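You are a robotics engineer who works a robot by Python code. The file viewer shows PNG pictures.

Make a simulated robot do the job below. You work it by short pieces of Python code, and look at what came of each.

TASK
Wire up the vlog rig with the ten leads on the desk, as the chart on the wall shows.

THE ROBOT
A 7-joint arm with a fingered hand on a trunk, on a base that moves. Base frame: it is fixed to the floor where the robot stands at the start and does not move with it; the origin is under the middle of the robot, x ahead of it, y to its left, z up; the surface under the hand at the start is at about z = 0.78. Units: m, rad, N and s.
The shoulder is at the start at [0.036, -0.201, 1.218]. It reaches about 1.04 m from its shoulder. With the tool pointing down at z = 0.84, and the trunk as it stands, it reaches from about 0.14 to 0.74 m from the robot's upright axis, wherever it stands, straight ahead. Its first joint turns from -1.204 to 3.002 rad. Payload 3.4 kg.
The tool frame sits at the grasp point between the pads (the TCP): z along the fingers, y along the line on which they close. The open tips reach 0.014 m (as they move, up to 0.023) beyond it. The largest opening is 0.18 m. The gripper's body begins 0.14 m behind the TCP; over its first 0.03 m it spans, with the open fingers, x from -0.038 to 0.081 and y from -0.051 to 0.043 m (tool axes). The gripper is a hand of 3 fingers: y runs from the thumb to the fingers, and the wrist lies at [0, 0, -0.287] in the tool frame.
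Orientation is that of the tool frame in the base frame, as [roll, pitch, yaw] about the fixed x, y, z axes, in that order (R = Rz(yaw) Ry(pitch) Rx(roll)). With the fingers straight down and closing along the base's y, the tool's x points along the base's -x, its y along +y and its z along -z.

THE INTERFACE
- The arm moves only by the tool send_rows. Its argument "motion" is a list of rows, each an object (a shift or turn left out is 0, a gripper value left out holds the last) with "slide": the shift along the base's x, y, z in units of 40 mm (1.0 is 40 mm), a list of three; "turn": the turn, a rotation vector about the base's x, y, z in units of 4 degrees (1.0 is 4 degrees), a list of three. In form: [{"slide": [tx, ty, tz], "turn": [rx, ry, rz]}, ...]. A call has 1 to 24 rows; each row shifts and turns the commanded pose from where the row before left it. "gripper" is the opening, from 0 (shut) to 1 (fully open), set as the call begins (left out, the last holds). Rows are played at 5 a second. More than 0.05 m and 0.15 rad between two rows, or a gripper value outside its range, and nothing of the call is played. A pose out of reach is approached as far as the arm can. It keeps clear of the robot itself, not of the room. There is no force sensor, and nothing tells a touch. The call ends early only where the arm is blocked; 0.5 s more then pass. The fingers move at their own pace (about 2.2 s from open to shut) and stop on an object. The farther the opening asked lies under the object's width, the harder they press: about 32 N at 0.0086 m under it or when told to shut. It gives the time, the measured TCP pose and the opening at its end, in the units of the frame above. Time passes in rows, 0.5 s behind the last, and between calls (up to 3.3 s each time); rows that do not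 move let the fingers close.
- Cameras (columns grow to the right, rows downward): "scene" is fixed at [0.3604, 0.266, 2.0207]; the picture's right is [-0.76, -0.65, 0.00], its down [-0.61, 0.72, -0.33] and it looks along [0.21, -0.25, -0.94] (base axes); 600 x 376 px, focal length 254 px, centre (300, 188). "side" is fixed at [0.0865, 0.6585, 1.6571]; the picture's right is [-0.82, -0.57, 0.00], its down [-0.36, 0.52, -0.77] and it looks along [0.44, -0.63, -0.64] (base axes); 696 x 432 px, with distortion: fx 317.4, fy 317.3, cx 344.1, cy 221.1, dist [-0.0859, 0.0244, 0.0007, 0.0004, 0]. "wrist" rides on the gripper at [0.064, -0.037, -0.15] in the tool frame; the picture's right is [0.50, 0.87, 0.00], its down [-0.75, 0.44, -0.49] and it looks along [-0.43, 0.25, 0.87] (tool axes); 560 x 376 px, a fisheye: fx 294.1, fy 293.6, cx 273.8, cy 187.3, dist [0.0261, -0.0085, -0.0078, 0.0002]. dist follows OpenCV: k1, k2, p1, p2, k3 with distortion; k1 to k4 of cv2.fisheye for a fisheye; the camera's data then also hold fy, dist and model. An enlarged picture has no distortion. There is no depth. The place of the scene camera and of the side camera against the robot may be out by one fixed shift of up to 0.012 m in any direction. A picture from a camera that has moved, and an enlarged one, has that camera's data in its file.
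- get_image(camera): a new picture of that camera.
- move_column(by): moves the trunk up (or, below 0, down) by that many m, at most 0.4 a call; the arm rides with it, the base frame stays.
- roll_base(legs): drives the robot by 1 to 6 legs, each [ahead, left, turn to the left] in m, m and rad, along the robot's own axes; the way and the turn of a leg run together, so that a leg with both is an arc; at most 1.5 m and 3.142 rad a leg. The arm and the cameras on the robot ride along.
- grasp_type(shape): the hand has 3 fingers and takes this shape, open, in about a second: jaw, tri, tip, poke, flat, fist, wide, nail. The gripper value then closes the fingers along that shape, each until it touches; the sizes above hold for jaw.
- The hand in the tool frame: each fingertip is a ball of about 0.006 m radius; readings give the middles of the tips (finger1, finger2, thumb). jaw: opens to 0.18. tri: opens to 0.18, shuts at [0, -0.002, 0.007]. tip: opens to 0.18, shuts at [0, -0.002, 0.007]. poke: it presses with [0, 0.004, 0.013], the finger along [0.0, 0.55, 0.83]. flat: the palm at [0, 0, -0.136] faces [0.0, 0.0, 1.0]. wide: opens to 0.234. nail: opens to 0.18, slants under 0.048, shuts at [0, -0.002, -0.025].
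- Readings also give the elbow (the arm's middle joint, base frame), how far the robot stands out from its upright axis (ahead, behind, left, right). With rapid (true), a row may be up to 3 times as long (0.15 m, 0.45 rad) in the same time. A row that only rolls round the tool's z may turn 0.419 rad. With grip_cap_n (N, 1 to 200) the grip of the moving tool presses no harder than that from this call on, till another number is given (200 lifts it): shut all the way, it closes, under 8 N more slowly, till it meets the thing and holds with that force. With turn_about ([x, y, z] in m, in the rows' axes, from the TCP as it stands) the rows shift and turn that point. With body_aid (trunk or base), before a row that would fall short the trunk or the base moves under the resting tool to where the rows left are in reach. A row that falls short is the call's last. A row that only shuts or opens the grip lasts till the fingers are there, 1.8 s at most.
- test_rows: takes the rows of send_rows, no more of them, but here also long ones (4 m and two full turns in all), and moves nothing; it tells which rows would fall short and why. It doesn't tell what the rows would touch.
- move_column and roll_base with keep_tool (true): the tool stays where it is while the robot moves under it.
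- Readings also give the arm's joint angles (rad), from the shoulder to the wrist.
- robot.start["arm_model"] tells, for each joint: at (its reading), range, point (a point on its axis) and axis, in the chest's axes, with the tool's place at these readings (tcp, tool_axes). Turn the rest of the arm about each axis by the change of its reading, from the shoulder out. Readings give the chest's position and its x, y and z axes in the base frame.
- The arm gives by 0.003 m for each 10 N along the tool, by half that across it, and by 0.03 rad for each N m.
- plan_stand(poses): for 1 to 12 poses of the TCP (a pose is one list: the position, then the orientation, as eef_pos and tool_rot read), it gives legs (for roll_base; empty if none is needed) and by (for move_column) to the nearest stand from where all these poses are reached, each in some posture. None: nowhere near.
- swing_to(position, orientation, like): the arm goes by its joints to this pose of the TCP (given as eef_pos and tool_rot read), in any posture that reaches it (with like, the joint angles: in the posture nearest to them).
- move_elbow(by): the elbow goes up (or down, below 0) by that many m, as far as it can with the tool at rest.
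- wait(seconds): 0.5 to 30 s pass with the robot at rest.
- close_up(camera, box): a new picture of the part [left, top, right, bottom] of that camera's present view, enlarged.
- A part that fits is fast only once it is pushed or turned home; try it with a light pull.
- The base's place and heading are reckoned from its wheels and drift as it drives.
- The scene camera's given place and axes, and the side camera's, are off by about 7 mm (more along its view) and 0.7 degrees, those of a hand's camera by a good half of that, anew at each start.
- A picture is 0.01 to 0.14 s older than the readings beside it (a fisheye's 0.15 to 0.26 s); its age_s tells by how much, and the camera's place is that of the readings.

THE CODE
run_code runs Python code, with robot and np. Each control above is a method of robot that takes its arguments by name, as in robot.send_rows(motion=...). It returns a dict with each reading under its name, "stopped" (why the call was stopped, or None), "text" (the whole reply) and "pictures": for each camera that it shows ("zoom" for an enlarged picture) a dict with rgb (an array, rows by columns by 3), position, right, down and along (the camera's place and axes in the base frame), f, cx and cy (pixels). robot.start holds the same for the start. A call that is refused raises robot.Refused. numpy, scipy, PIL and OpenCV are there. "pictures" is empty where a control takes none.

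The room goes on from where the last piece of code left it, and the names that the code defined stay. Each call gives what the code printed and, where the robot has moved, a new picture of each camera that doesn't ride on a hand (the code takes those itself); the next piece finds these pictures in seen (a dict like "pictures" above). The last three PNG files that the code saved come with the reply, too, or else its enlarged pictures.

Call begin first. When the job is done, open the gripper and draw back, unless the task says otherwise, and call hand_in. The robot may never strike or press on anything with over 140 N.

Request:
begin()

```text
The code runs in /workdir/runs/start0.
t: 0.0
eef_pos: [0.5226, -0.0688, 1.0645]
tool_rot: [3.139, 0.0, 3.141]
width: 0.18
shape: jaw
fingertips: [[0.0827, 0.048, 0.0067], [-0.083, 0.0486, 0.007], [0.0005, -0.0958, 0.0069]]
joint angles: [1.545, 0.501, -1.093, 1.578, -1.648, 2.012, 2.615]
elbow: [0.3898, -0.3613, 1.2028]
trunk travel left (down, up): [-0.325, 0.217]
robot x, y, heading: [0.007, -0.0, -0.001]
stands out: [0.636, 0.256, 0.239, 0.449]
chest position: [0.0211, -0.0036, 1.2186]
chest axes: [[0.9984, 0.0002, -0.0558], [0.0, 1.0, 0.0033], [0.0558, -0.0033, 0.9984]]
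at 0 s; pictures: scene, side
```

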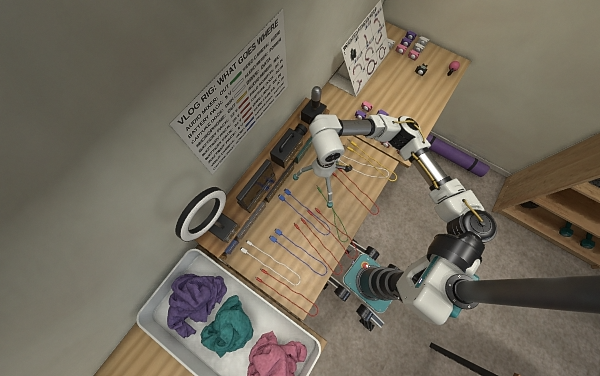

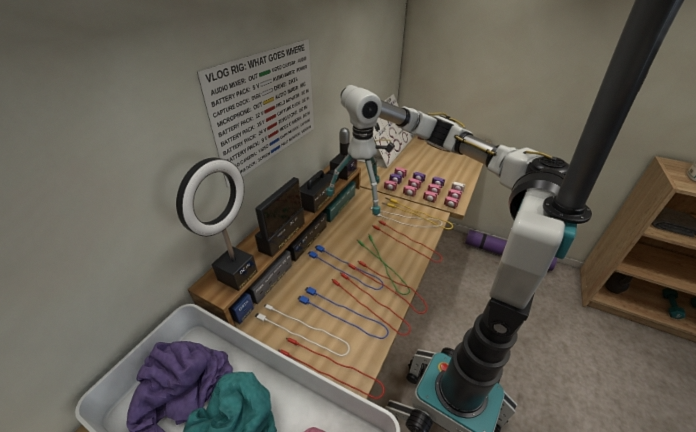

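```python
import numpy as np, cv2, os
from PIL import Image
print(robot.start.keys())
print(robot.start['arm_model'])
def save(p,name):
    Image.fromarray(p['rgb']).save(name)
r=robot.close_up(camera='side',box=[190,30,330,190]); print(r['text']); p=r['pictures']['zoom']; print(p['rgb'].shape, {k:v for k,v in p.items() if k!='rgb'}); save(p,'a.png')
r=robot.close_up(camera='scene',box=[160,0,300,180]); save(r['pictures']['zoom'],'b.png')
r=robot.get_image(camera='wrist'); print(r['text']); p=r['pictures']['wrist']; print({k:v for k,v in p.items() if k!='rgb'}); save(p,'c.png')
```

```text
dict_keys(['stopped', 'text', 't', 'eef_pos', 'tool_rot', 'width', 'shape', 'fingertips', 'joint angles', 'elbow', 'trunk travel left (down, up)', 'robot x, y, heading', 'stands out', 'chest position', 'chest axes', 'pictures', 'arm_model'])
{'at': [1.54479, 0.50091, -1.09258, 1.57865, -1.64707, 2.01167, 2.61415], 'range': [[-1.15192, 2.96706], [-0.40143, 2.56563], [-2.56563, 2.56563], [0.03491, 2.51327], [-2.86234, 2.86234], [-2.00713, 2.00713], [-3.00197, 3.00197]], 'point': [[0.0156, -0.122, 0.0008], [0.0156, -0.1969, 0.0011], [0.1168, -0.2524, -0.001], [0.367, -0.3567, 0.0085], [0.4441, -0.2829, 0.059], [0.4907, -0.0601, 0.1636], [0.4939, -0.0604, 0.1087]], 'axis': [[-0.0002, -1.0, 0.0033], [-0.0225, -0.0033, -0.9997], [0.8768, -0.4804, -0.0181], [-0.2011, -0.4007, 0.8939], [0.4298, 0.7839, 0.4481], [-0.8624, 0.5035, -0.0535], [0.0585, -0.0058, -0.9983]], 'slides': [False, False, False, False, False, False, False], 'tcp': [0.5075, -0.0618, -0.1231], 'tool_axes': [[-0.9983, 0.0001, -0.0585], [0.0005, 1.0, -0.0057], [0.0585, -0.0058, -0.9983]]}
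2.56 times; it has an f, cx and cy of its own
(434, 696, 3) {'position': array([0.0865, 0.6585, 1.6571]), 'right': array([-0.823, -0.568,  0.   ]), 'down': array([-0.3619,  0.5243, -0.7708]), 'along': array([ 0.4379, -0.6344, -0.637 ]), 'f': 812.4, 'cx': 573.1, 'cy': 513.9, 'age_s': 0.09}
taken
{'position': array([ 0.4597, -0.1061,  1.2152]), 'right': array([-0.5004,  0.8658,  0.0013]), 'down': array([0.7545, 0.4353, 0.4912]), 'along': array([ 0.4247,  0.2468, -0.8711]), 'f': 294.1, 'cx': 273.8, 'cy': 187.3, 'fy': 293.6, 'dist': array([ 0.0261, -0.0085, -0.0078,  0.0002]), 'model': 'fisheye', 'age_s': 0.259}
at 0 s; pictures: a.png, b.png, c.png
```

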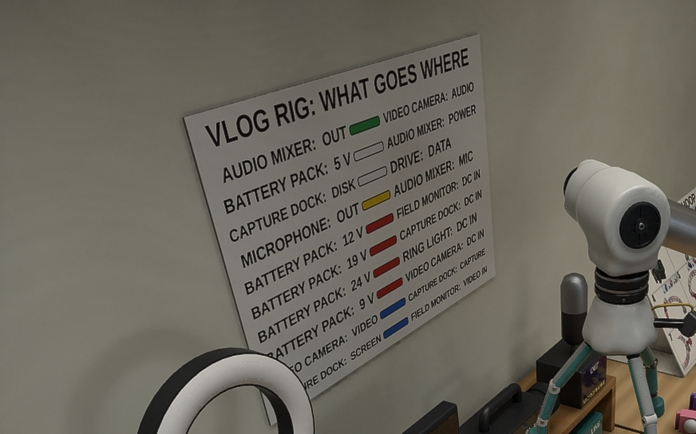

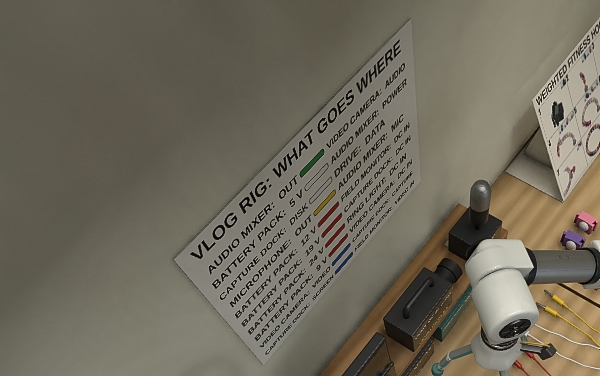

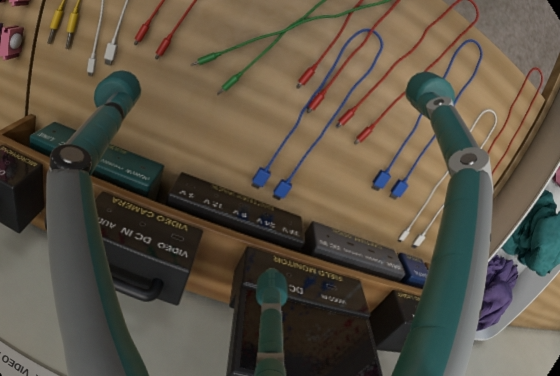

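```python
r=robot.close_up(camera='side',box=[200,230,330,330]); save(r['pictures']['zoom'],'a.png')
r=robot.close_up(camera='side',box=[270,150,400,260]); save(r['pictures']['zoom'],'b.png')
r=robot.close_up(camera='side',box=[230,180,480,410]); save(r['pictures']['zoom'],'c.png')
```

```text
at 0 s; pictures: a.png, b.png, c.png
```

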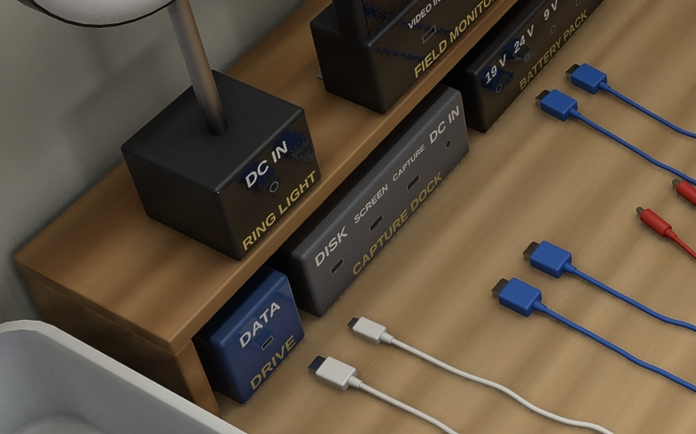

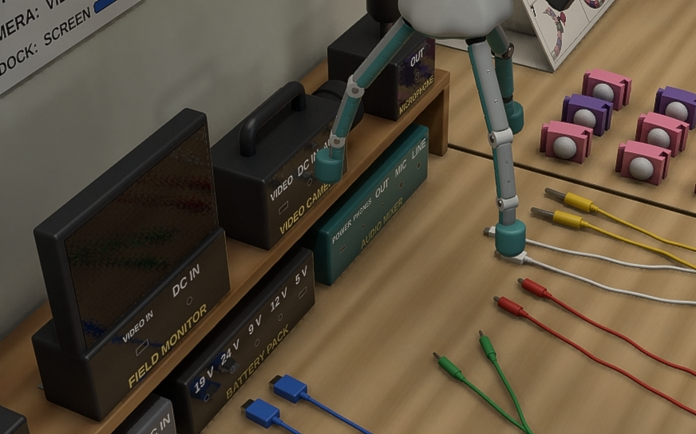

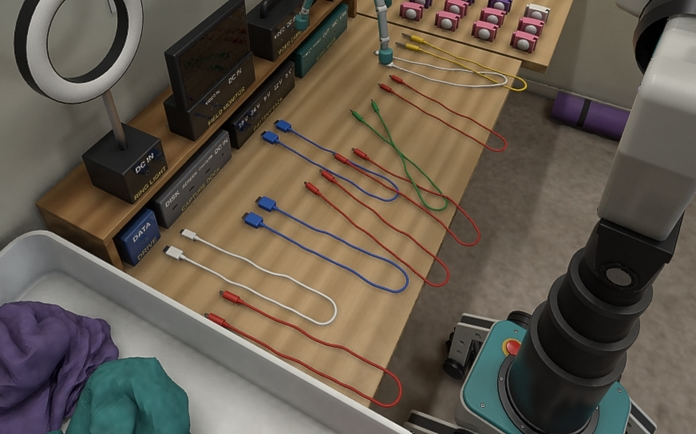

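```python
import time, datetime
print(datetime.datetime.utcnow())
from scipy.spatial.transform import Rotation as Rot
np.set_printoptions(precision=4,suppress=True,linewidth=160)
S={}
def upd(r):
    global S
    if 'eef_pos' in r: S=r
    return r
upd(robot.start)
def Rm(rpy): return Rot.from_euler('xyz',rpy).as_matrix()
def pose(): return np.array(S['eef_pos']), Rm(S['tool_rot'])
def ray(p,uv):
    u,v=uv
    fx=p['f']; fy=p.get('fy',fx)
    if p.get('model')=='fisheye':
        K=np.array([[fx,0,p['cx']],[0,fy,p['cy']],[0,0,1.]])
        n=cv2.fisheye.undistortPoints(np.array([[[u,v]]],float),K,np.array(p['dist'],float))[0,0]
    elif 'dist' in p and p['dist'] is not None:
        K=np.array([[fx,0,p['cx']],[0,fy,p['cy']],[0,0,1.]])
        n=cv2.undistortPoints(np.array([[[u,v]]],float),K,np.array(p['dist'],float))[0,0]
    else: n=[(u-p['cx'])/fx,(v-p['cy'])/fy]
    d=n[0]*np.array(p['right'])+n[1]*np.array(p['down'])+np.array(p['along'])
    return np.array(p['position'],float),d/np.linalg.norm(d)
def onz(p,uv,z):
    o,d=ray(p,uv); return o+d*(z-o[2])/d[2]
def onx(p,uv,x):
    o,d=ray(p,uv); return o+d*(x-o[0])/d[0]
def proj(p,X):
    X=np.array(X,float)-np.array(p['position'])
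    c=np.array([X@p['right'],X@p['down'],X@p['along']])
    fx=p['f']; fy=p.get('fy',fx)
    K=np.array([[fx,0,p['cx']],[0,fy,p['cy']],[0,0,1.]])
    if p.get('model')=='fisheye':
        return cv2.fisheye.projectPoints(c.reshape(1,1,3),np.zeros(3),np.zeros(3),K,np.array(p['dist'],float))[0][0,0]
    if 'dist' in p and p['dist'] is not None:
        return cv2.projectPoints(c.reshape(1,1,3),np.zeros(3),np.zeros(3),K,np.array(p['dist'],float))[0][0,0]
    return np.array([fx*c[0]/c[2]+p['cx'],fy*c[1]/c[2]+p['cy']])
def tri(rays):
    A=np.zeros((3,3)); b=np.zeros(3)
    for o,d in rays:
        M=np.eye(3)-np.outer(d,d); A+=M; b+=M@o
    X=np.linalg.solve(A,b)
    return X,[np.linalg.norm((np.eye(3)-np.outer(d,d))@(X-o)) for o,d in rays]
Z0=dict(slide=[0,0,0],turn=[0,0,0])
for shape in ['jaw','tri','tip','nail']:
    r=upd(robot.grasp_type(shape=shape))
    for g in [0.4,0.25,0.15,0.1,0.05,0.0]:
        r=upd(robot.send_rows(motion=[Z0],gripper=g))
        print(shape,g,r['width'],r['fingertips'],r['t'], list(r['pictures'].keys()))
print(r['text'])
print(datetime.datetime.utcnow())
```

```text
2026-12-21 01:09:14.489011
jaw 0.4 0.0714 [[0.0361, 0.0214, 0.0064], [-0.0363, 0.0205, 0.0074], [0.0003, -0.0417, 0.0061]] 4.1 []
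jaw 0.25 0.044 [[0.0236, 0.0139, 0.007], [-0.0239, 0.0138, 0.0068], [0.0006, -0.0285, 0.0064]] 5.2 []
jaw 0.15 0.0286 [[0.0168, 0.0103, 0.0068], [-0.0171, 0.0095, 0.007], [-0.0005, -0.0204, 0.0072]] 6.5 []
jaw 0.1 0.0161 [[0.0129, 0.0083, 0.0081], [-0.0135, 0.0083, 0.0076], [0.0004, -0.0152, 0.0081]] 7.5 []
jaw 0.05 0.0079 [[0.0082, 0.0049, 0.0065], [-0.0074, 0.005, 0.0068], [0.0001, -0.0099, 0.0069]] 8.4 []
jaw 0.0 0.0 [[0.003, 0.0041, 0.007], [-0.0025, 0.0051, 0.007], [0.0, -0.0009, 0.0047]] 9.6 []
tri 0.4 0.0717 [[0.0367, 0.0209, 0.0069], [-0.0377, 0.021, 0.007], [0.0002, -0.0428, 0.0062]] 12.8 []
tri 0.25 0.0454 [[0.025, 0.0148, 0.0072], [-0.0252, 0.015, 0.0064], [0.0, -0.0294, 0.0072]] 14.2 []
tri 0.15 0.0283 [[0.0172, 0.0088, 0.0069], [-0.0174, 0.0098, 0.0064], [0.0003, -0.0204, 0.0074]] 15.5 []
tri 0.1 0.018 [[0.013, 0.0069, 0.0073], [-0.0135, 0.0065, 0.0071], [-0.0006, -0.0148, 0.0067]] 16.6 []
tri 0.05 0.0084 [[0.0061, 0.0041, 0.0056], [-0.0062, 0.0037, 0.006], [-0.0002, -0.01, 0.0064]] 17.6 []
tri 0.0 0.0 [[0.003, 0.0037, 0.0059], [-0.0032, 0.004, 0.0069], [-0.0002, -0.0016, 0.0052]] 18.6 []
tip 0.4 0.0718 [[0.0362, 0.0209, 0.0068], [-0.0375, 0.0203, 0.0072], [0.0002, -0.0423, 0.0072]] 21.8 []
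tip 0.25 0.0432 [[0.0236, 0.0138, 0.0074], [-0.0253, 0.0147, 0.0078], [0.0005, -0.028, 0.0082]] 23.1 []
tip 0.15 0.0263 [[0.0172, 0.0094, 0.0079], [-0.0167, 0.0101, 0.0067], [-0.0003, -0.0192, 0.0061]] 24.1 []
tip 0.1 0.0166 [[0.0125, 0.0073, 0.0072], [-0.0123, 0.007, 0.0069], [-0.0004, -0.0147, 0.0073]] 25.1 []
tip 0.05 0.0069 [[0.0071, 0.0037, 0.0072], [-0.008, 0.0033, 0.0068], [-0.0002, -0.0097, 0.006]] 25.9 []
tip 0.0 0.0002 [[0.003, 0.0037, 0.0067], [-0.0029, 0.0043, 0.0066], [0.0, -0.001, 0.0043]] 27.0 []
nail 0.4 0.0717 [[0.0369, 0.0207, 0.0068], [-0.0371, 0.0213, 0.0075], [0.0001, -0.0423, 0.0066]] 30.1 []
nail 0.25 0.0446 [[0.0248, 0.0139, -0.0249], [-0.0251, 0.0137, -0.0252], [-0.0003, -0.029, -0.0247]] 31.8 []
nail 0.15 0.0274 [[0.0171, 0.0095, -0.0246], [-0.0177, 0.0101, -0.025], [-0.0003, -0.0198, -0.0247]] 33.0 []
nail 0.1 0.0174 [[0.0132, 0.008, -0.0241], [-0.0132, 0.008, -0.0247], [-0.0004, -0.0146, -0.0254]] 34.1 []
nail 0.05 0.0093 [[0.0087, 0.0051, -0.0252], [-0.0093, 0.0047, -0.0256], [0.0002, -0.0109, -0.0255]] 35.2 []
nail 0.0 0.0002 [[0.004, 0.0021, -0.0261], [-0.0041, 0.0017, -0.0263], [0.0007, -0.0036, -0.0276]] 36.3 []
t: 36.3
eef_pos: [0.5214, -0.0684, 1.0661]
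tool_rot: [3.139, -0.001, 3.141]
width: 0.0002
shape: nail
fingertips: [[0.004, 0.0021, -0.0261], [-0.0041, 0.0017, -0.0263], [0.0007, -0.0036, -0.0276]]
joint angles: [1.546, 0.499, -1.091, 1.58, -1.644, 2.014, 2.618]
elbow: [0.386, -0.3593, 1.2077]
joints allow a turn about the tool's z of: [0.349, -5.585]
trunk travel left (down, up): [-0.325, 0.217]
robot x, y, heading: [0.007, -0.0, -0.001]
stands out: [0.635, 0.256, 0.239, 0.448]
chest position: [0.0211, -0.0036, 1.2186]
chest axes: [[0.9984, 0.0002, -0.0558], [0.0, 1.0, 0.0033], [0.0558, -0.0033, 0.9984]]
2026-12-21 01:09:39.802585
at 36 s; pictures: scene, side
```

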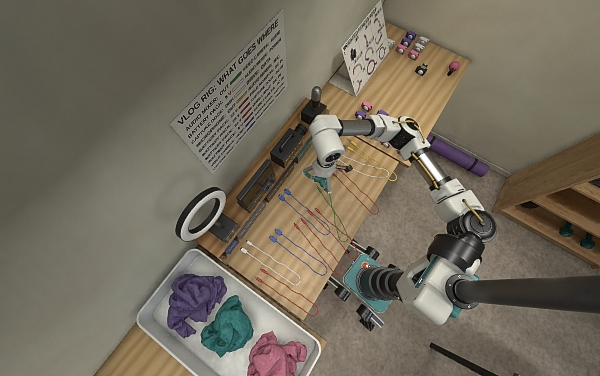

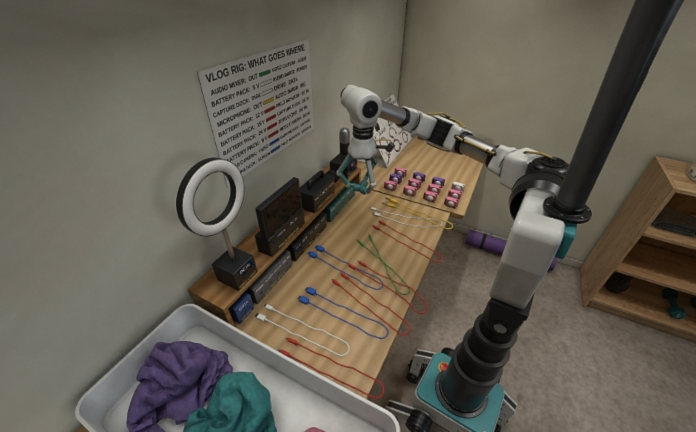

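```python
r=upd(robot.send_rows(motion=[Z0],gripper=0.06))
z1=robot.close_up(camera='side',box=[315,120,415,200])['pictures']['zoom']
w1=robot.get_image(camera='wrist')['pictures']['wrist']
upd(robot.grasp_type(shape='jaw'))
r=upd(robot.send_rows(motion=[Z0],gripper=0.06)); r=upd(robot.send_rows(motion=[Z0]*3))
z2=robot.close_up(camera='side',box=[315,120,415,200])['pictures']['zoom']
w2=robot.get_image(camera='wrist')['pictures']['wrist']
Image.fromarray(np.hstack([z1['rgb'],z2['rgb']])).save('a.png')
Image.fromarray(np.hstack([w1['rgb'],w2['rgb']])).save('b.png')
r=robot.close_up(camera='wrist',box=[200,130,350,250]); print(r['text']); save(r['pictures']['zoom'],'c.png'); print({k:v for k,v in r['pictures']['zoom'].items() if k!='rgb'})
```

```text
3.61 times; it has an f, cx and cy of its own
{'position': array([ 0.4577, -0.1059,  1.2167]), 'right': array([-0.4993,  0.8664,  0.0031]), 'down': array([0.7549, 0.4333, 0.4923]), 'along': array([ 0.4252,  0.2481, -0.8704]), 'f': 1060.4, 'cx': 275.1, 'cy': 269.4, 'age_s': 0.255}
at 42 s; pictures: scene, side, a.png, b.png, c.png
```

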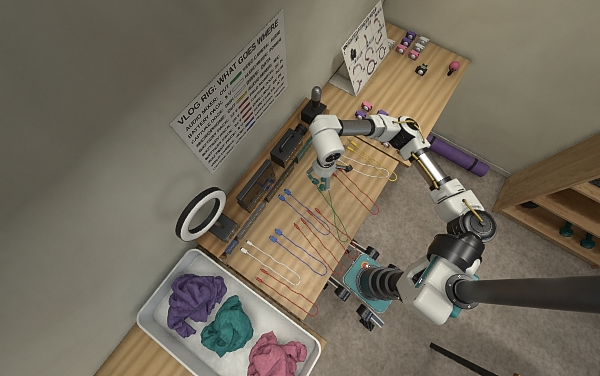

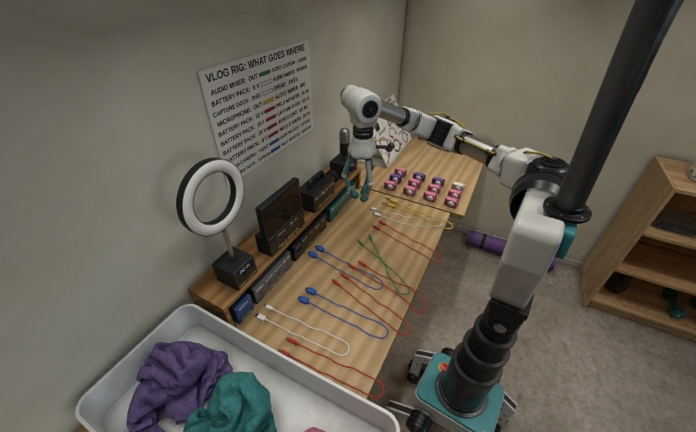

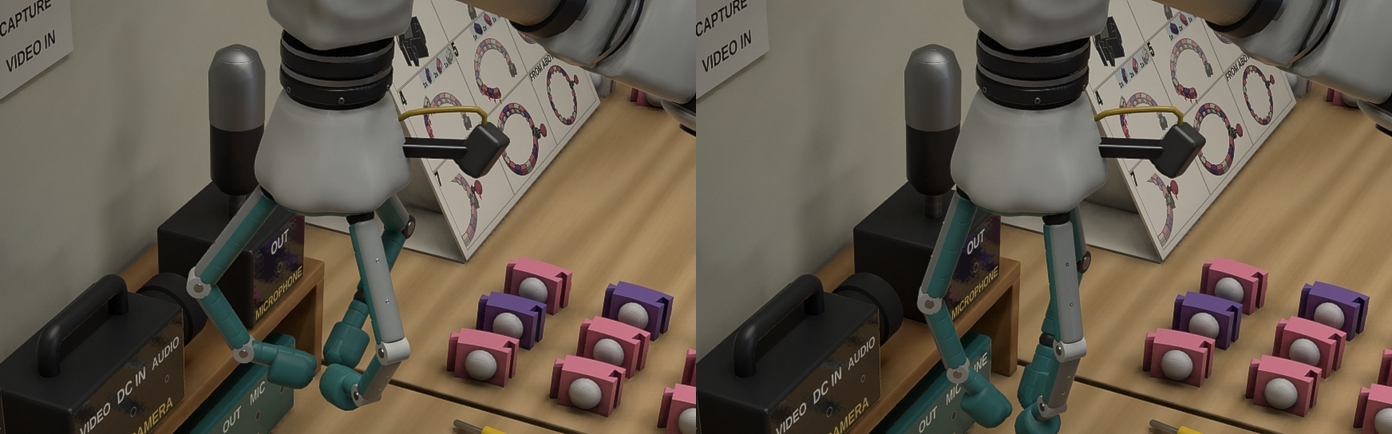

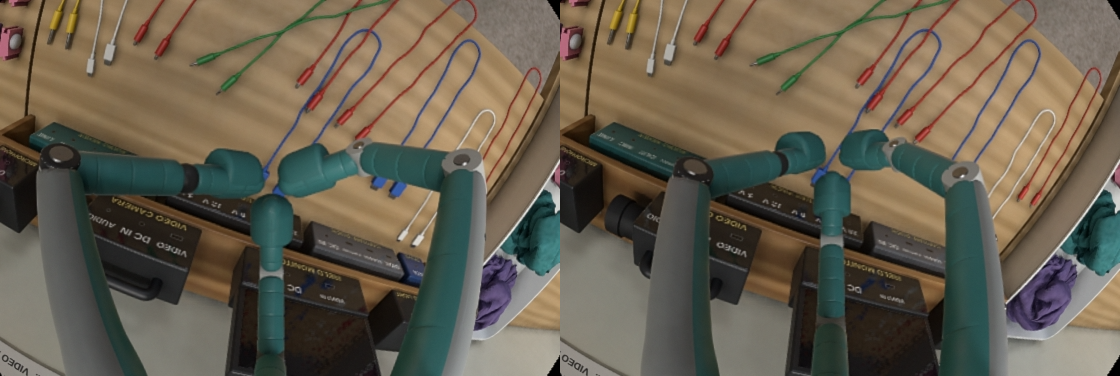

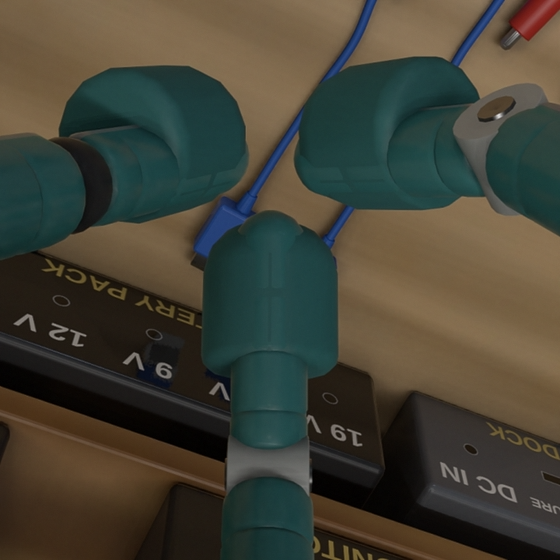

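```python
CMD={'p':np.array([0.5226,-0.0688,1.0645]),'R':Rm([3.139,0,3.141])}
def rows_to(p0,R0,p1,R1,step=0.03,astep=0.10):
    dp=p1-p0; rv=Rot.from_matrix(R1@R0.T).as_rotvec()
    n=max(1,int(np.ceil(max(np.linalg.norm(dp)/step,np.linalg.norm(rv)/astep)-1e-9)))
    return [dict(slide=list(map(float,dp/n/0.04)),turn=list(map(float,np.degrees(rv/n)/4))) for _ in range(n)]
def test(p,R):
    p0,R0=pose()
    rows=rows_to(p0,R0,np.array(p,float),R,step=0.1,astep=0.3)
    return robot.test_rows(motion=rows)['text']
def Rt(pitch=0,yaw=0,roll=0,spin=0):
    # pitch: fingers lean forward (+x) by deg; spin: about tool z; yaw about base z
    R0=np.diag([-1.,1,-1])
    return Rot.from_euler('z',yaw,degrees=True).as_matrix()@Rot.from_euler('x',roll,degrees=True).as_matrix()@Rot.from_euler('y',-pitch,degrees=True).as_matrix()@R0@Rot.from_euler('z',spin,degrees=True).as_matrix()
print(Rt(30))
side=seen['side']; scene=seen['scene']
for n,uv in dict(whiteplug=(259,316),blue=(302,299),desk_near_left=(377,378),deskfar=(449,213),drive_bot=(240,323),mixer_r=(355,193),redleft=(283,353)).items():
    print(n,onz(side,uv,0.78))
w=w2
for n,uv in dict(yel=(50,42),white=(92,72),red=(136,40),green=(196,62),blue=(258,183),blue2=(378,186),dock_r=(312,223)).items():
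    print(n,onz(w,uv,0.78))
```

```text
[[-0.866  0.     0.5  ]
 [ 0.     1.     0.   ]
 [-0.5    0.    -0.866]]
whiteplug [0.6426 0.335  0.78  ]
blue [0.5724 0.2037 0.78  ]
desk_near_left [0.2304 0.291  0.78  ]
deskfar [ 0.3321 -0.5317  0.78  ]
drive_bot [0.6731 0.3886 0.78  ]
mixer_r [ 0.7678 -0.4218  0.78  ]
redleft [0.4929 0.3839 0.78  ]
yel [ 0.6143 -0.4518  0.78  ]
white [ 0.6313 -0.3449  0.78  ]
red [ 0.5533 -0.2885  0.78  ]
green [ 0.5446 -0.186   0.78  ]
blue [ 0.6771 -0.0088  0.78  ]
blue2 [0.5768 0.1775 0.78  ]
dock_r [0.7017 0.1179 0.78  ]
at 42 s; pictures: none, as the robot has not moved
```

```python
from PIL import ImageDraw, ImageFont
def projN(p,X):
    X=np.asarray(X,float).reshape(-1,3)-np.array(p['position'])
    c=np.stack([X@p['right'],X@p['down'],X@p['along']],1)
    fx=p['f']; fy=p.get('fy',fx)
    z=np.where(c[:,2]>1e-6,c[:,2],1e-6)
    a=c[:,0]/z; b=c[:,1]/z
    if p.get('model')=='fisheye':
        r=np.hypot(a,b)+1e-12; th=np.arctan(r); k=p['dist']
        td=th*(1+k[0]*th**2+k[1]*th**4+k[2]*th**6+k[3]*th**8); a=a*td/r; b=b*td/r
    elif p.get('dist') is not None:
        k1,k2,p1,p2,k3=p['dist']; r2=a*a+b*b; s=1+k1*r2+k2*r2**2+k3*r2**3
        a,b=a*s+2*p1*a*b+p2*(r2+2*a*a), b*s+p1*(r2+2*b*b)+2*p2*a*b
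    return np.stack([fx*a+p['cx'],fy*b+p['cy']],1)
def zoom(cam,box):
    return robot.close_up(camera=cam,box=[float(x) for x in box])['pictures']['zoom']
def pic(cam): return robot.get_image(camera=cam)['pictures'][cam]
def rect(ps,o,eu,ev,nu,nv):
    # picture on plane: pixel (i,j) -> o+eu*i+ev*j ; later pictures overlay
    I,J=np.meshgrid(np.arange(nu),np.arange(nv))
    X=np.array(o)+I[...,None]*np.array(eu)+J[...,None]*np.array(ev)
    out=np.zeros((nv,nu,3),np.uint8)
    for p in ps:
        uv=projN(p,X).reshape(nv,nu,2).astype(np.float32)
        h,w=p['rgb'].shape[:2]
        m=(uv[...,0]>=0)&(uv[...,0]<=w-1)&(uv[...,1]>=0)&(uv[...,1]<=h-1)
        im=cv2.remap(np.ascontiguousarray(p['rgb']),uv[...,0],uv[...,1],cv2.INTER_CUBIC)
        out[m]=im[m]
    return out
def tiles(cam,box,nx,ny):
    l,t,r,b=box; out=[]
    for i in range(nx):
        for j in range(ny):
            out.append(zoom(cam,[l+(r-l)*i/nx-2,t+(b-t)*j/ny-2,l+(r-l)*(i+1)/nx+2,t+(b-t)*(j+1)/ny+2]))
    return out
def topview(ps,name,x0=0.85,x1=0.15,y0=0.55,y1=-0.6,res=0.0008,z=0.785,grid=0.1):
    nu=int((y0-y1)/res); nv=int((x0-x1)/res)
    im=Image.fromarray(rect(ps,[x0,y0,z],[0,-res,0],[-res,0,0],nu,nv)); d=ImageDraw.Draw(im)
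    for y in np.arange(np.ceil(y1/grid)*grid,y0,grid):
        u=(y0-y)/res; d.text((u+2,2),'%.2f'%y,fill=(255,255,0))
        for x in np.arange(np.ceil(x1/grid)*grid,x0,grid):
            v=(x0-x)/res; d.line([(u-3,v),(u+3,v)],fill=(0,255,255)); d.line([(u,v-3),(u,v+3)],fill=(0,255,255)); d.text((2,v),'%.2f'%x,fill=(255,255,0))
    im.save(name)
t0=time.time()
Tsc=tiles('scene',[200,100,420,330],2,3)
Tsd=tiles('side',[200,150,480,420],3,3)
print(time.time()-t0)
topview([scene]+Tsc,'a.png'); topview([side]+Tsd,'b.png')
```

```text
8.30655550956726
at 42 s; pictures: a.png, b.png
```

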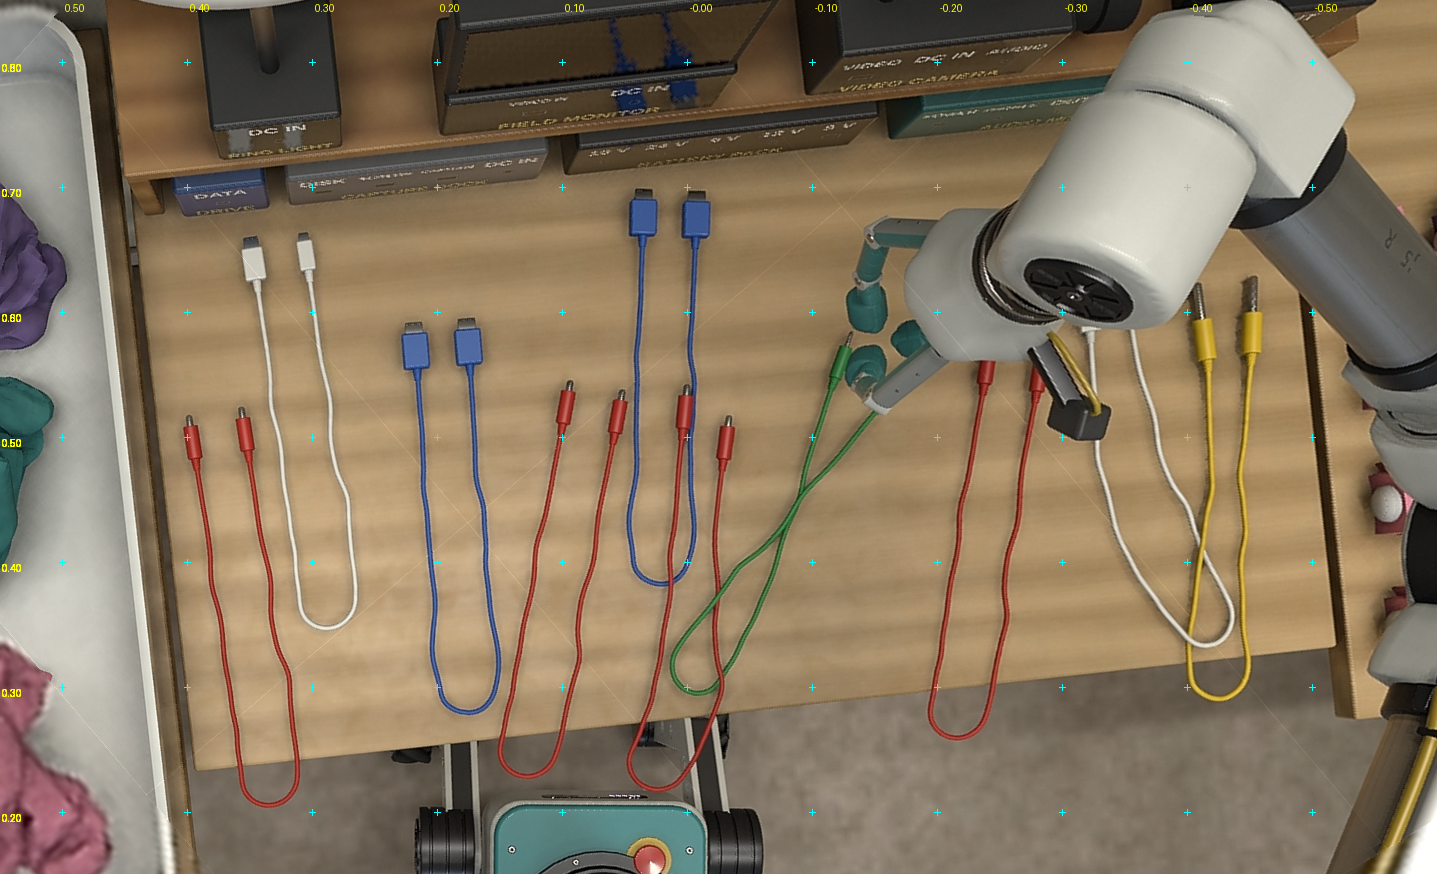

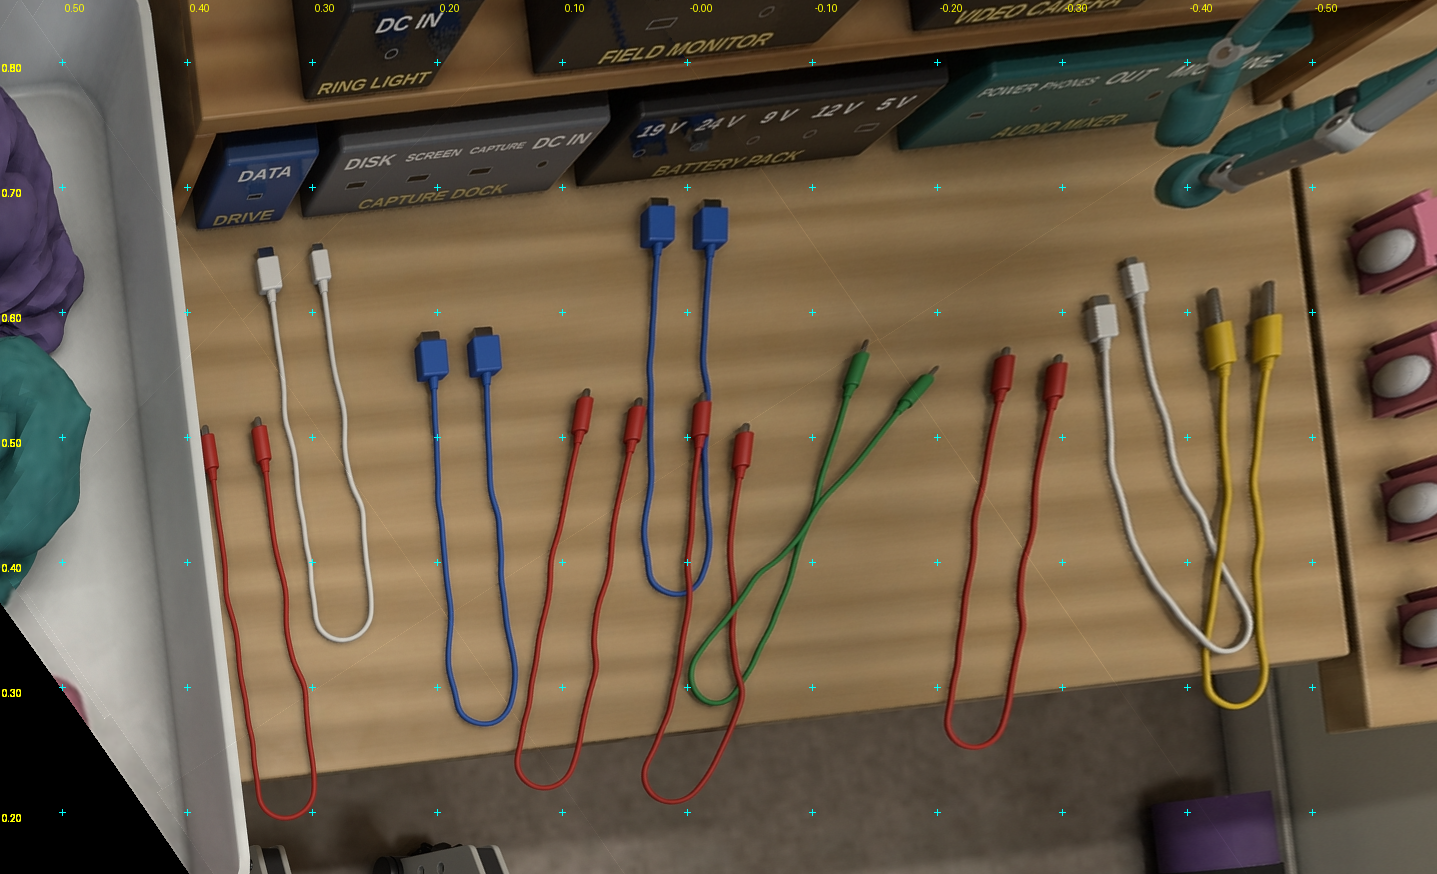

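```python
def send(rows,**kw):
    out=None
    for i in range(0,len(rows),24):
        out=upd(robot.send_rows(motion=rows[i:i+24],**kw))
        if out['stopped']:
            print('STOPPED',out['stopped']); return out
    return out
def resync():
    CMD['p'],CMD['R']=pose()
def move(p=None,R=None,step=0.03,astep=0.10,settle=1,**kw):
    p=CMD['p'].copy() if p is None else np.array(p,float); R=CMD['R'] if R is None else R
    rows=rows_to(CMD['p'],CMD['R'],p,R,step,astep)+[Z0]*settle
    r=send(rows,**kw)
    if r['stopped']: resync()
    else: CMD['p'],CMD['R']=p,R
    return r
def err():
    p,R=pose(); return (p-CMD['p'])*1000, np.degrees(Rot.from_matrix(R@CMD['R'].T).as_rotvec())
def st():
    print('t',S['t'],'p',S['eef_pos'],'w',S['width'],'q',S['joint angles'],'elb',S['elbow'],'err',*[e.round(2) for e in err()])
P=np.array([0.45,0.12,1.12]); d=P-side['position']; d/=np.linalg.norm(d)
zt=np.array([0.35,0.5,-0.75]); zt-= (zt@d)*d; zt/=np.linalg.norm(zt)
yt=-d; xt=np.cross(yt,zt); Rp=np.stack([xt,yt,zt],1); print(Rp)
print(test(P,Rp))
```

```text
[[-0.8707 -0.4312  0.2364]
 [-0.1096  0.6388  0.7615]
 [-0.4794  0.6372 -0.6035]]
every row is in reach
fingertips at the last pose, as now bent (base frame): [[0.442, 0.129, 1.114], [0.46, 0.13, 1.123], [0.458, 0.118, 1.108]]
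at 42 s; pictures: scene, side
```

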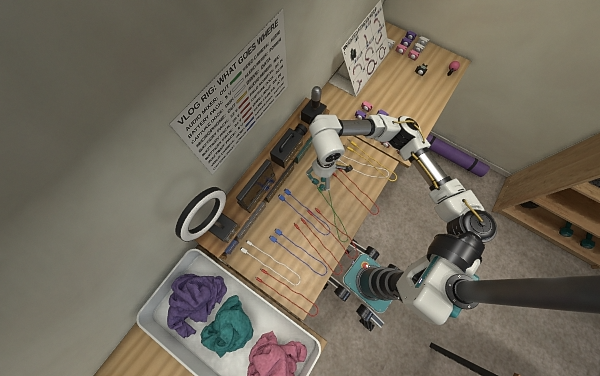

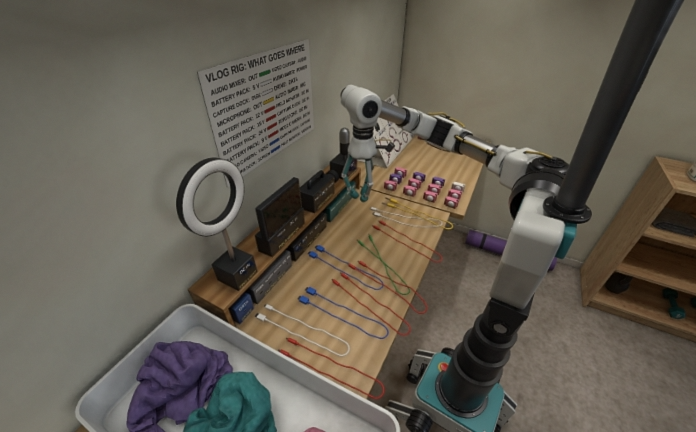

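```python
move(P,Rp); st()
def zoomat(cam,X,half,aspect=None):
    base={'side':side,'scene':scene}.get(cam) or pic('wrist')
    u,v=projN(base,X)[0]; h,w=base['rgb'].shape[:2]; a=aspect or w/h
    hw=half*a; u=min(max(u,hw),w-hw); v=min(max(v,half),h-half)
    return zoom(cam,[u-hw,v-half,u+hw,v+half])
def gridim(ps,o,eu,ev,ur,vr,res=0.0003,grid=0.01):
    nu=int((ur[1]-ur[0])/res); nv=int((vr[1]-vr[0])/res)
    eu=np.array(eu);ev=np.array(ev)
    im=Image.fromarray(rect(ps,np.array(o)+eu*ur[0]+ev*vr[0],eu*res,ev*res,nu,nv)); d=ImageDraw.Draw(im)
    if grid:
      for a in np.arange(np.ceil(ur[0]/grid-1e-6)*grid,ur[1],grid):
        u=(a-ur[0])/res; d.text((u-6,2),'%g'%round(a*1000,1),fill=(255,255,0))
        for b in np.arange(np.ceil(vr[0]/grid-1e-6)*grid,vr[1],grid):
            v=(b-vr[0])/res; d.line([(u-2,v),(u+2,v)],fill=(255,0,255)); d.line([(u,v-2),(u,v+2)],fill=(255,0,255)); d.text((2,v-5),'%g'%round(b*1000,1),fill=(255,255,0))
    return np.array(im)
ims=[]
for shape in ['jaw','tri','tip']:
    if S['shape']!=shape: upd(robot.grasp_type(shape=shape))
    send([Z0],gripper=0.06); send([Z0]*3)
    p,R=pose(); z=zoomat('side',p-R[:,2]*0.05,36)
    ims.append(gridim([z],p,-R[:,0],R[:,2],(-0.07,0.07),(-0.14,0.03)))
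    print(shape,S['width'],S['fingertips'],S['eef_pos'],S['tool_rot'])
Image.fromarray(np.hstack(ims)).save('a.png')
```

```text
t 44.3 p [0.4495, 0.1226, 1.1198] w 0.0106 q [1.274, 0.613, -0.904, 2.096, -1.698, 1.194, 2.597] elb [0.3534, -0.4025, 1.1214] err [-0.5  2.6 -0.2] [-0.32  0.13  0.03]
jaw 0.0106 [[0.0101, 0.0056, 0.007], [-0.0098, 0.0045, 0.0071], [0.0004, -0.0118, 0.0067]] [0.4495, 0.1226, 1.1199] [2.332, 0.495, -3.016]
tri 0.0109 [[0.0105, 0.0071, 0.0068], [-0.0104, 0.0055, 0.0073], [0.0005, -0.0118, 0.0074]] [0.4495, 0.1226, 1.1199] [2.332, 0.495, -3.016]
tip 0.0102 [[0.0104, 0.0063, 0.0068], [-0.0095, 0.0055, 0.0062], [0.0001, -0.0124, 0.0074]] [0.4495, 0.1226, 1.1199] [2.332, 0.495, -3.016]
at 54 s; pictures: scene, side, a.png
```

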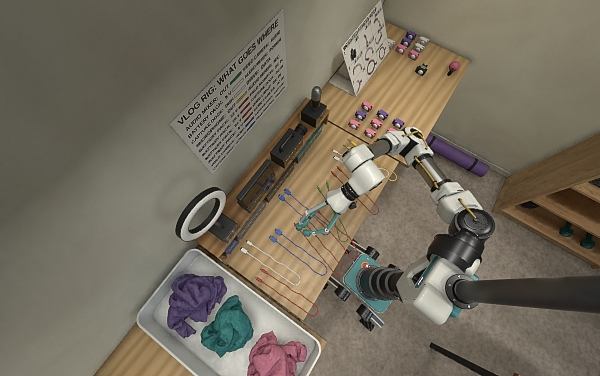

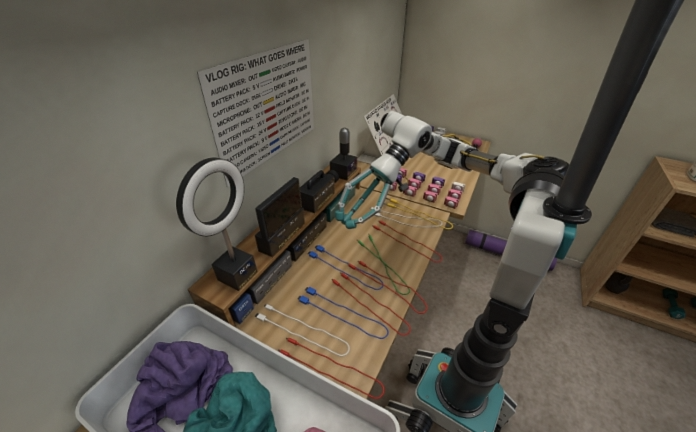

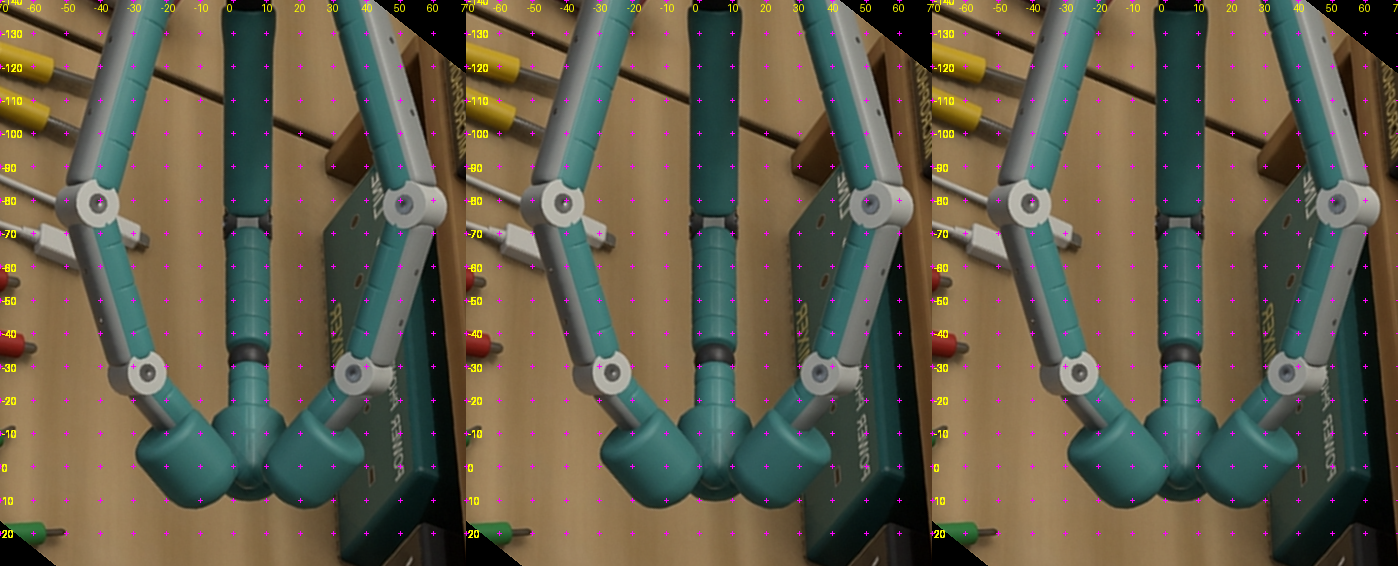

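```python
Rq=Rp@Rot.from_euler('z',-30,degrees=True).as_matrix()
move(P,Rq); st()
ims=[]
for shape in ['jaw','nail']:
    if S['shape']!=shape: upd(robot.grasp_type(shape=shape))
    send([Z0],gripper=0.2); send([Z0]*3)
    p,R=pose(); z=zoomat('side',p-R[:,2]*0.02,36)
    ims.append(gridim([z],p,-Rp[:,0],R[:,2],(-0.07,0.07),(-0.09,0.03),res=0.0002))
    print(shape,S['width'],S['fingertips'],S['eef_pos'],S['tool_rot'])
Image.fromarray(np.hstack(ims)).save('a.png')
```

```text
t 55.9 p [0.4505, 0.1213, 1.1213] w 0.0102 q [1.288, 0.625, -0.92, 2.096, -1.688, 1.176, 2.072] elb [0.3488, -0.4051, 1.1257] err [0.5 1.3 1.3] [-0.13  0.25 -0.02]
jaw 0.0366 [[0.0204, 0.0122, 0.0077], [-0.0202, 0.0122, 0.007], [0.0001, -0.0238, 0.0072]] [0.4507, 0.1213, 1.1213] [2.662, 0.821, -2.487]
nail 0.0357 [[0.0212, 0.0123, -0.0252], [-0.0212, 0.012, -0.0247], [0.0001, -0.0248, -0.0235]] [0.4507, 0.1213, 1.1213] [2.662, 0.821, -2.487]
at 64 s; pictures: scene, side, a.png
```

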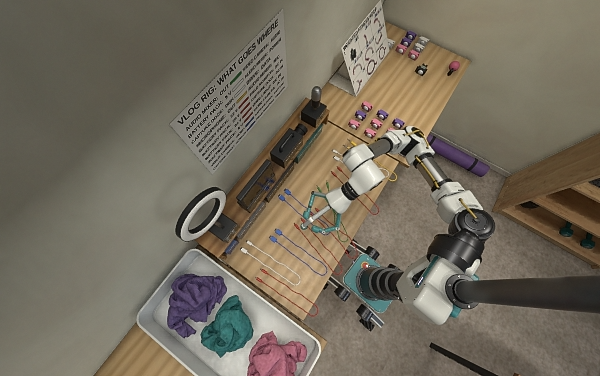

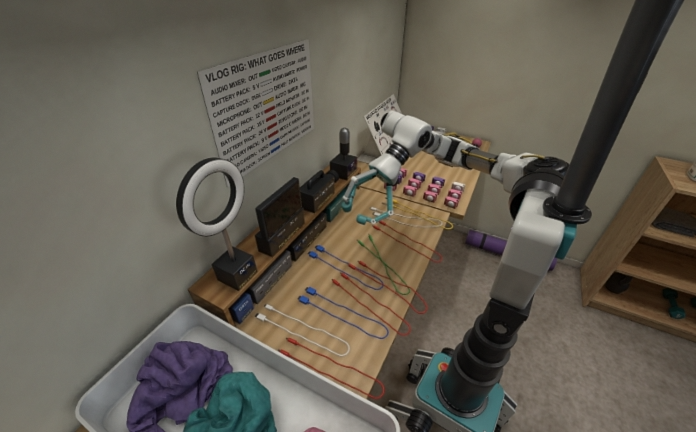

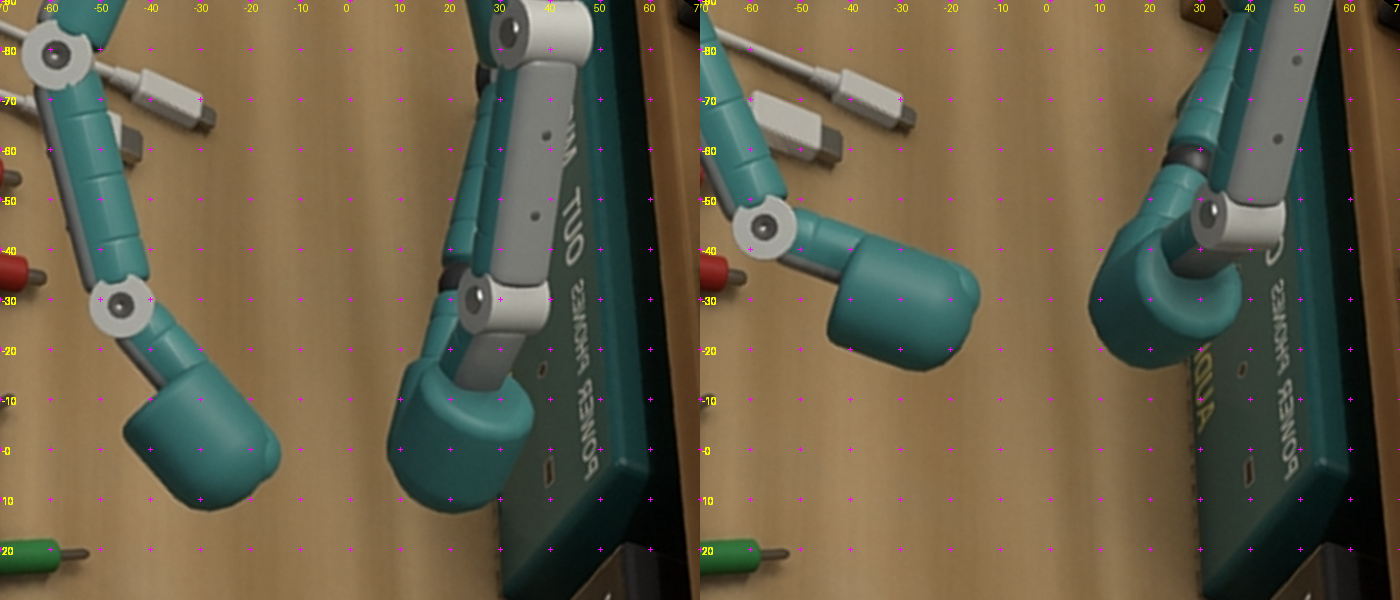

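```python
A=6.2
def Rz(a): return Rot.from_euler('z',a,degrees=True).as_matrix()
def W(u,v,z): return Rz(A)@np.array([u,v,0])+np.array([0,0,z])
def D(X): return Rz(-A)@np.array(X)
print(D([0.676,0.395,0.78]),D([0.71,0.095,0.78]),D([0.738,-0.165,0.78]))
upd(robot.grasp_type(shape='jaw'))
for v in [0.25,0.1,-0.1,-0.3,-0.45]:
    print(v,test(W(0.56,v,0.93),Rt(35,A)))
```

```text
[0.7147 0.3197 0.78  ] [0.7161 0.0178 0.78  ] [ 0.7159 -0.2437  0.78  ]
0.25 every row is in reach
fingertips at the last pose, as now bent (base frame): [[0.46, 0.349, 0.877], [0.595, 0.364, 0.972], [0.543, 0.215, 0.925]]
0.1 every row is in reach
fingertips at the last pose, as now bent (base frame): [[0.476, 0.2, 0.877], [0.611, 0.215, 0.972], [0.559, 0.066, 0.925]]
-0.1 every row is in reach
fingertips at the last pose, as now bent (base frame): [[0.498, 0.001, 0.877], [0.633, 0.016, 0.972], [0.581, -0.133, 0.925]]
-0.3 every row is in reach
fingertips at the last pose, as now bent (base frame): [[0.519, -0.197, 0.876], [0.654, -0.182, 0.972], [0.602, -0.332, 0.925]]
-0.45 every row is in reach
fingertips at the last pose, as now bent (base frame): [[0.536, -0.346, 0.876], [0.671, -0.331, 0.972], [0.619, -0.481, 0.925]]
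at 65 s; pictures: scene, side
```

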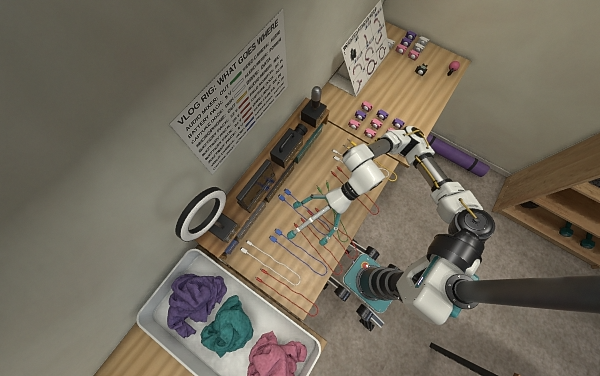

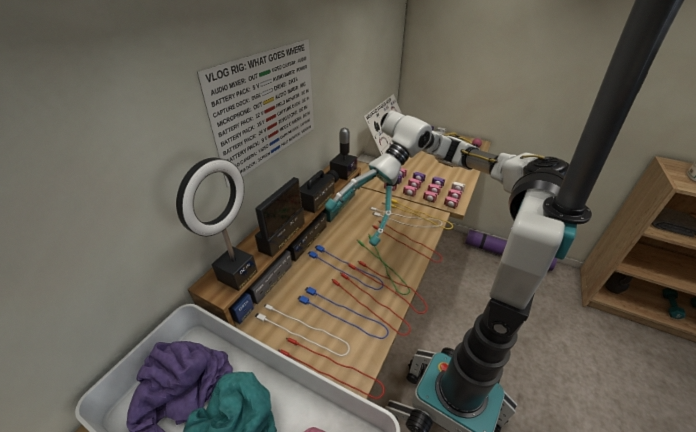

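```python
move(W(0.55,0.10,0.98),Rt(35,A)); move(W(0.60,0.10,0.89),Rt(35,A),settle=3); st()
w=pic('wrist'); Image.fromarray(w['rgb'][::-1,::-1]).save('a.png')
T=tiles('wrist',[60,10,500,366],3,3)
eu=Rz(A)[:,0]; ev=Rz(A)[:,1]; ez=np.array([0,0,1.])
im=gridim([w]+T,W(0.716,0,0),-ev,-ez,(-0.36,0.10),(-0.96,-0.76),res=0.00033,grid=0.02); Image.fromarray(im).save('b.png')
```

```text
t 69.4 p [0.5852, 0.1661, 0.8917] w 0.1788 q [1.349, 0.098, -1.389, 1.623, -2.438, 1.595, 2.885] elb [0.406, -0.2068, 1.1154] err [-0.49  1.89  1.7 ] [-0.23  0.08 -0.3 ]
at 69 s; pictures: scene, side, a.png, b.png
```

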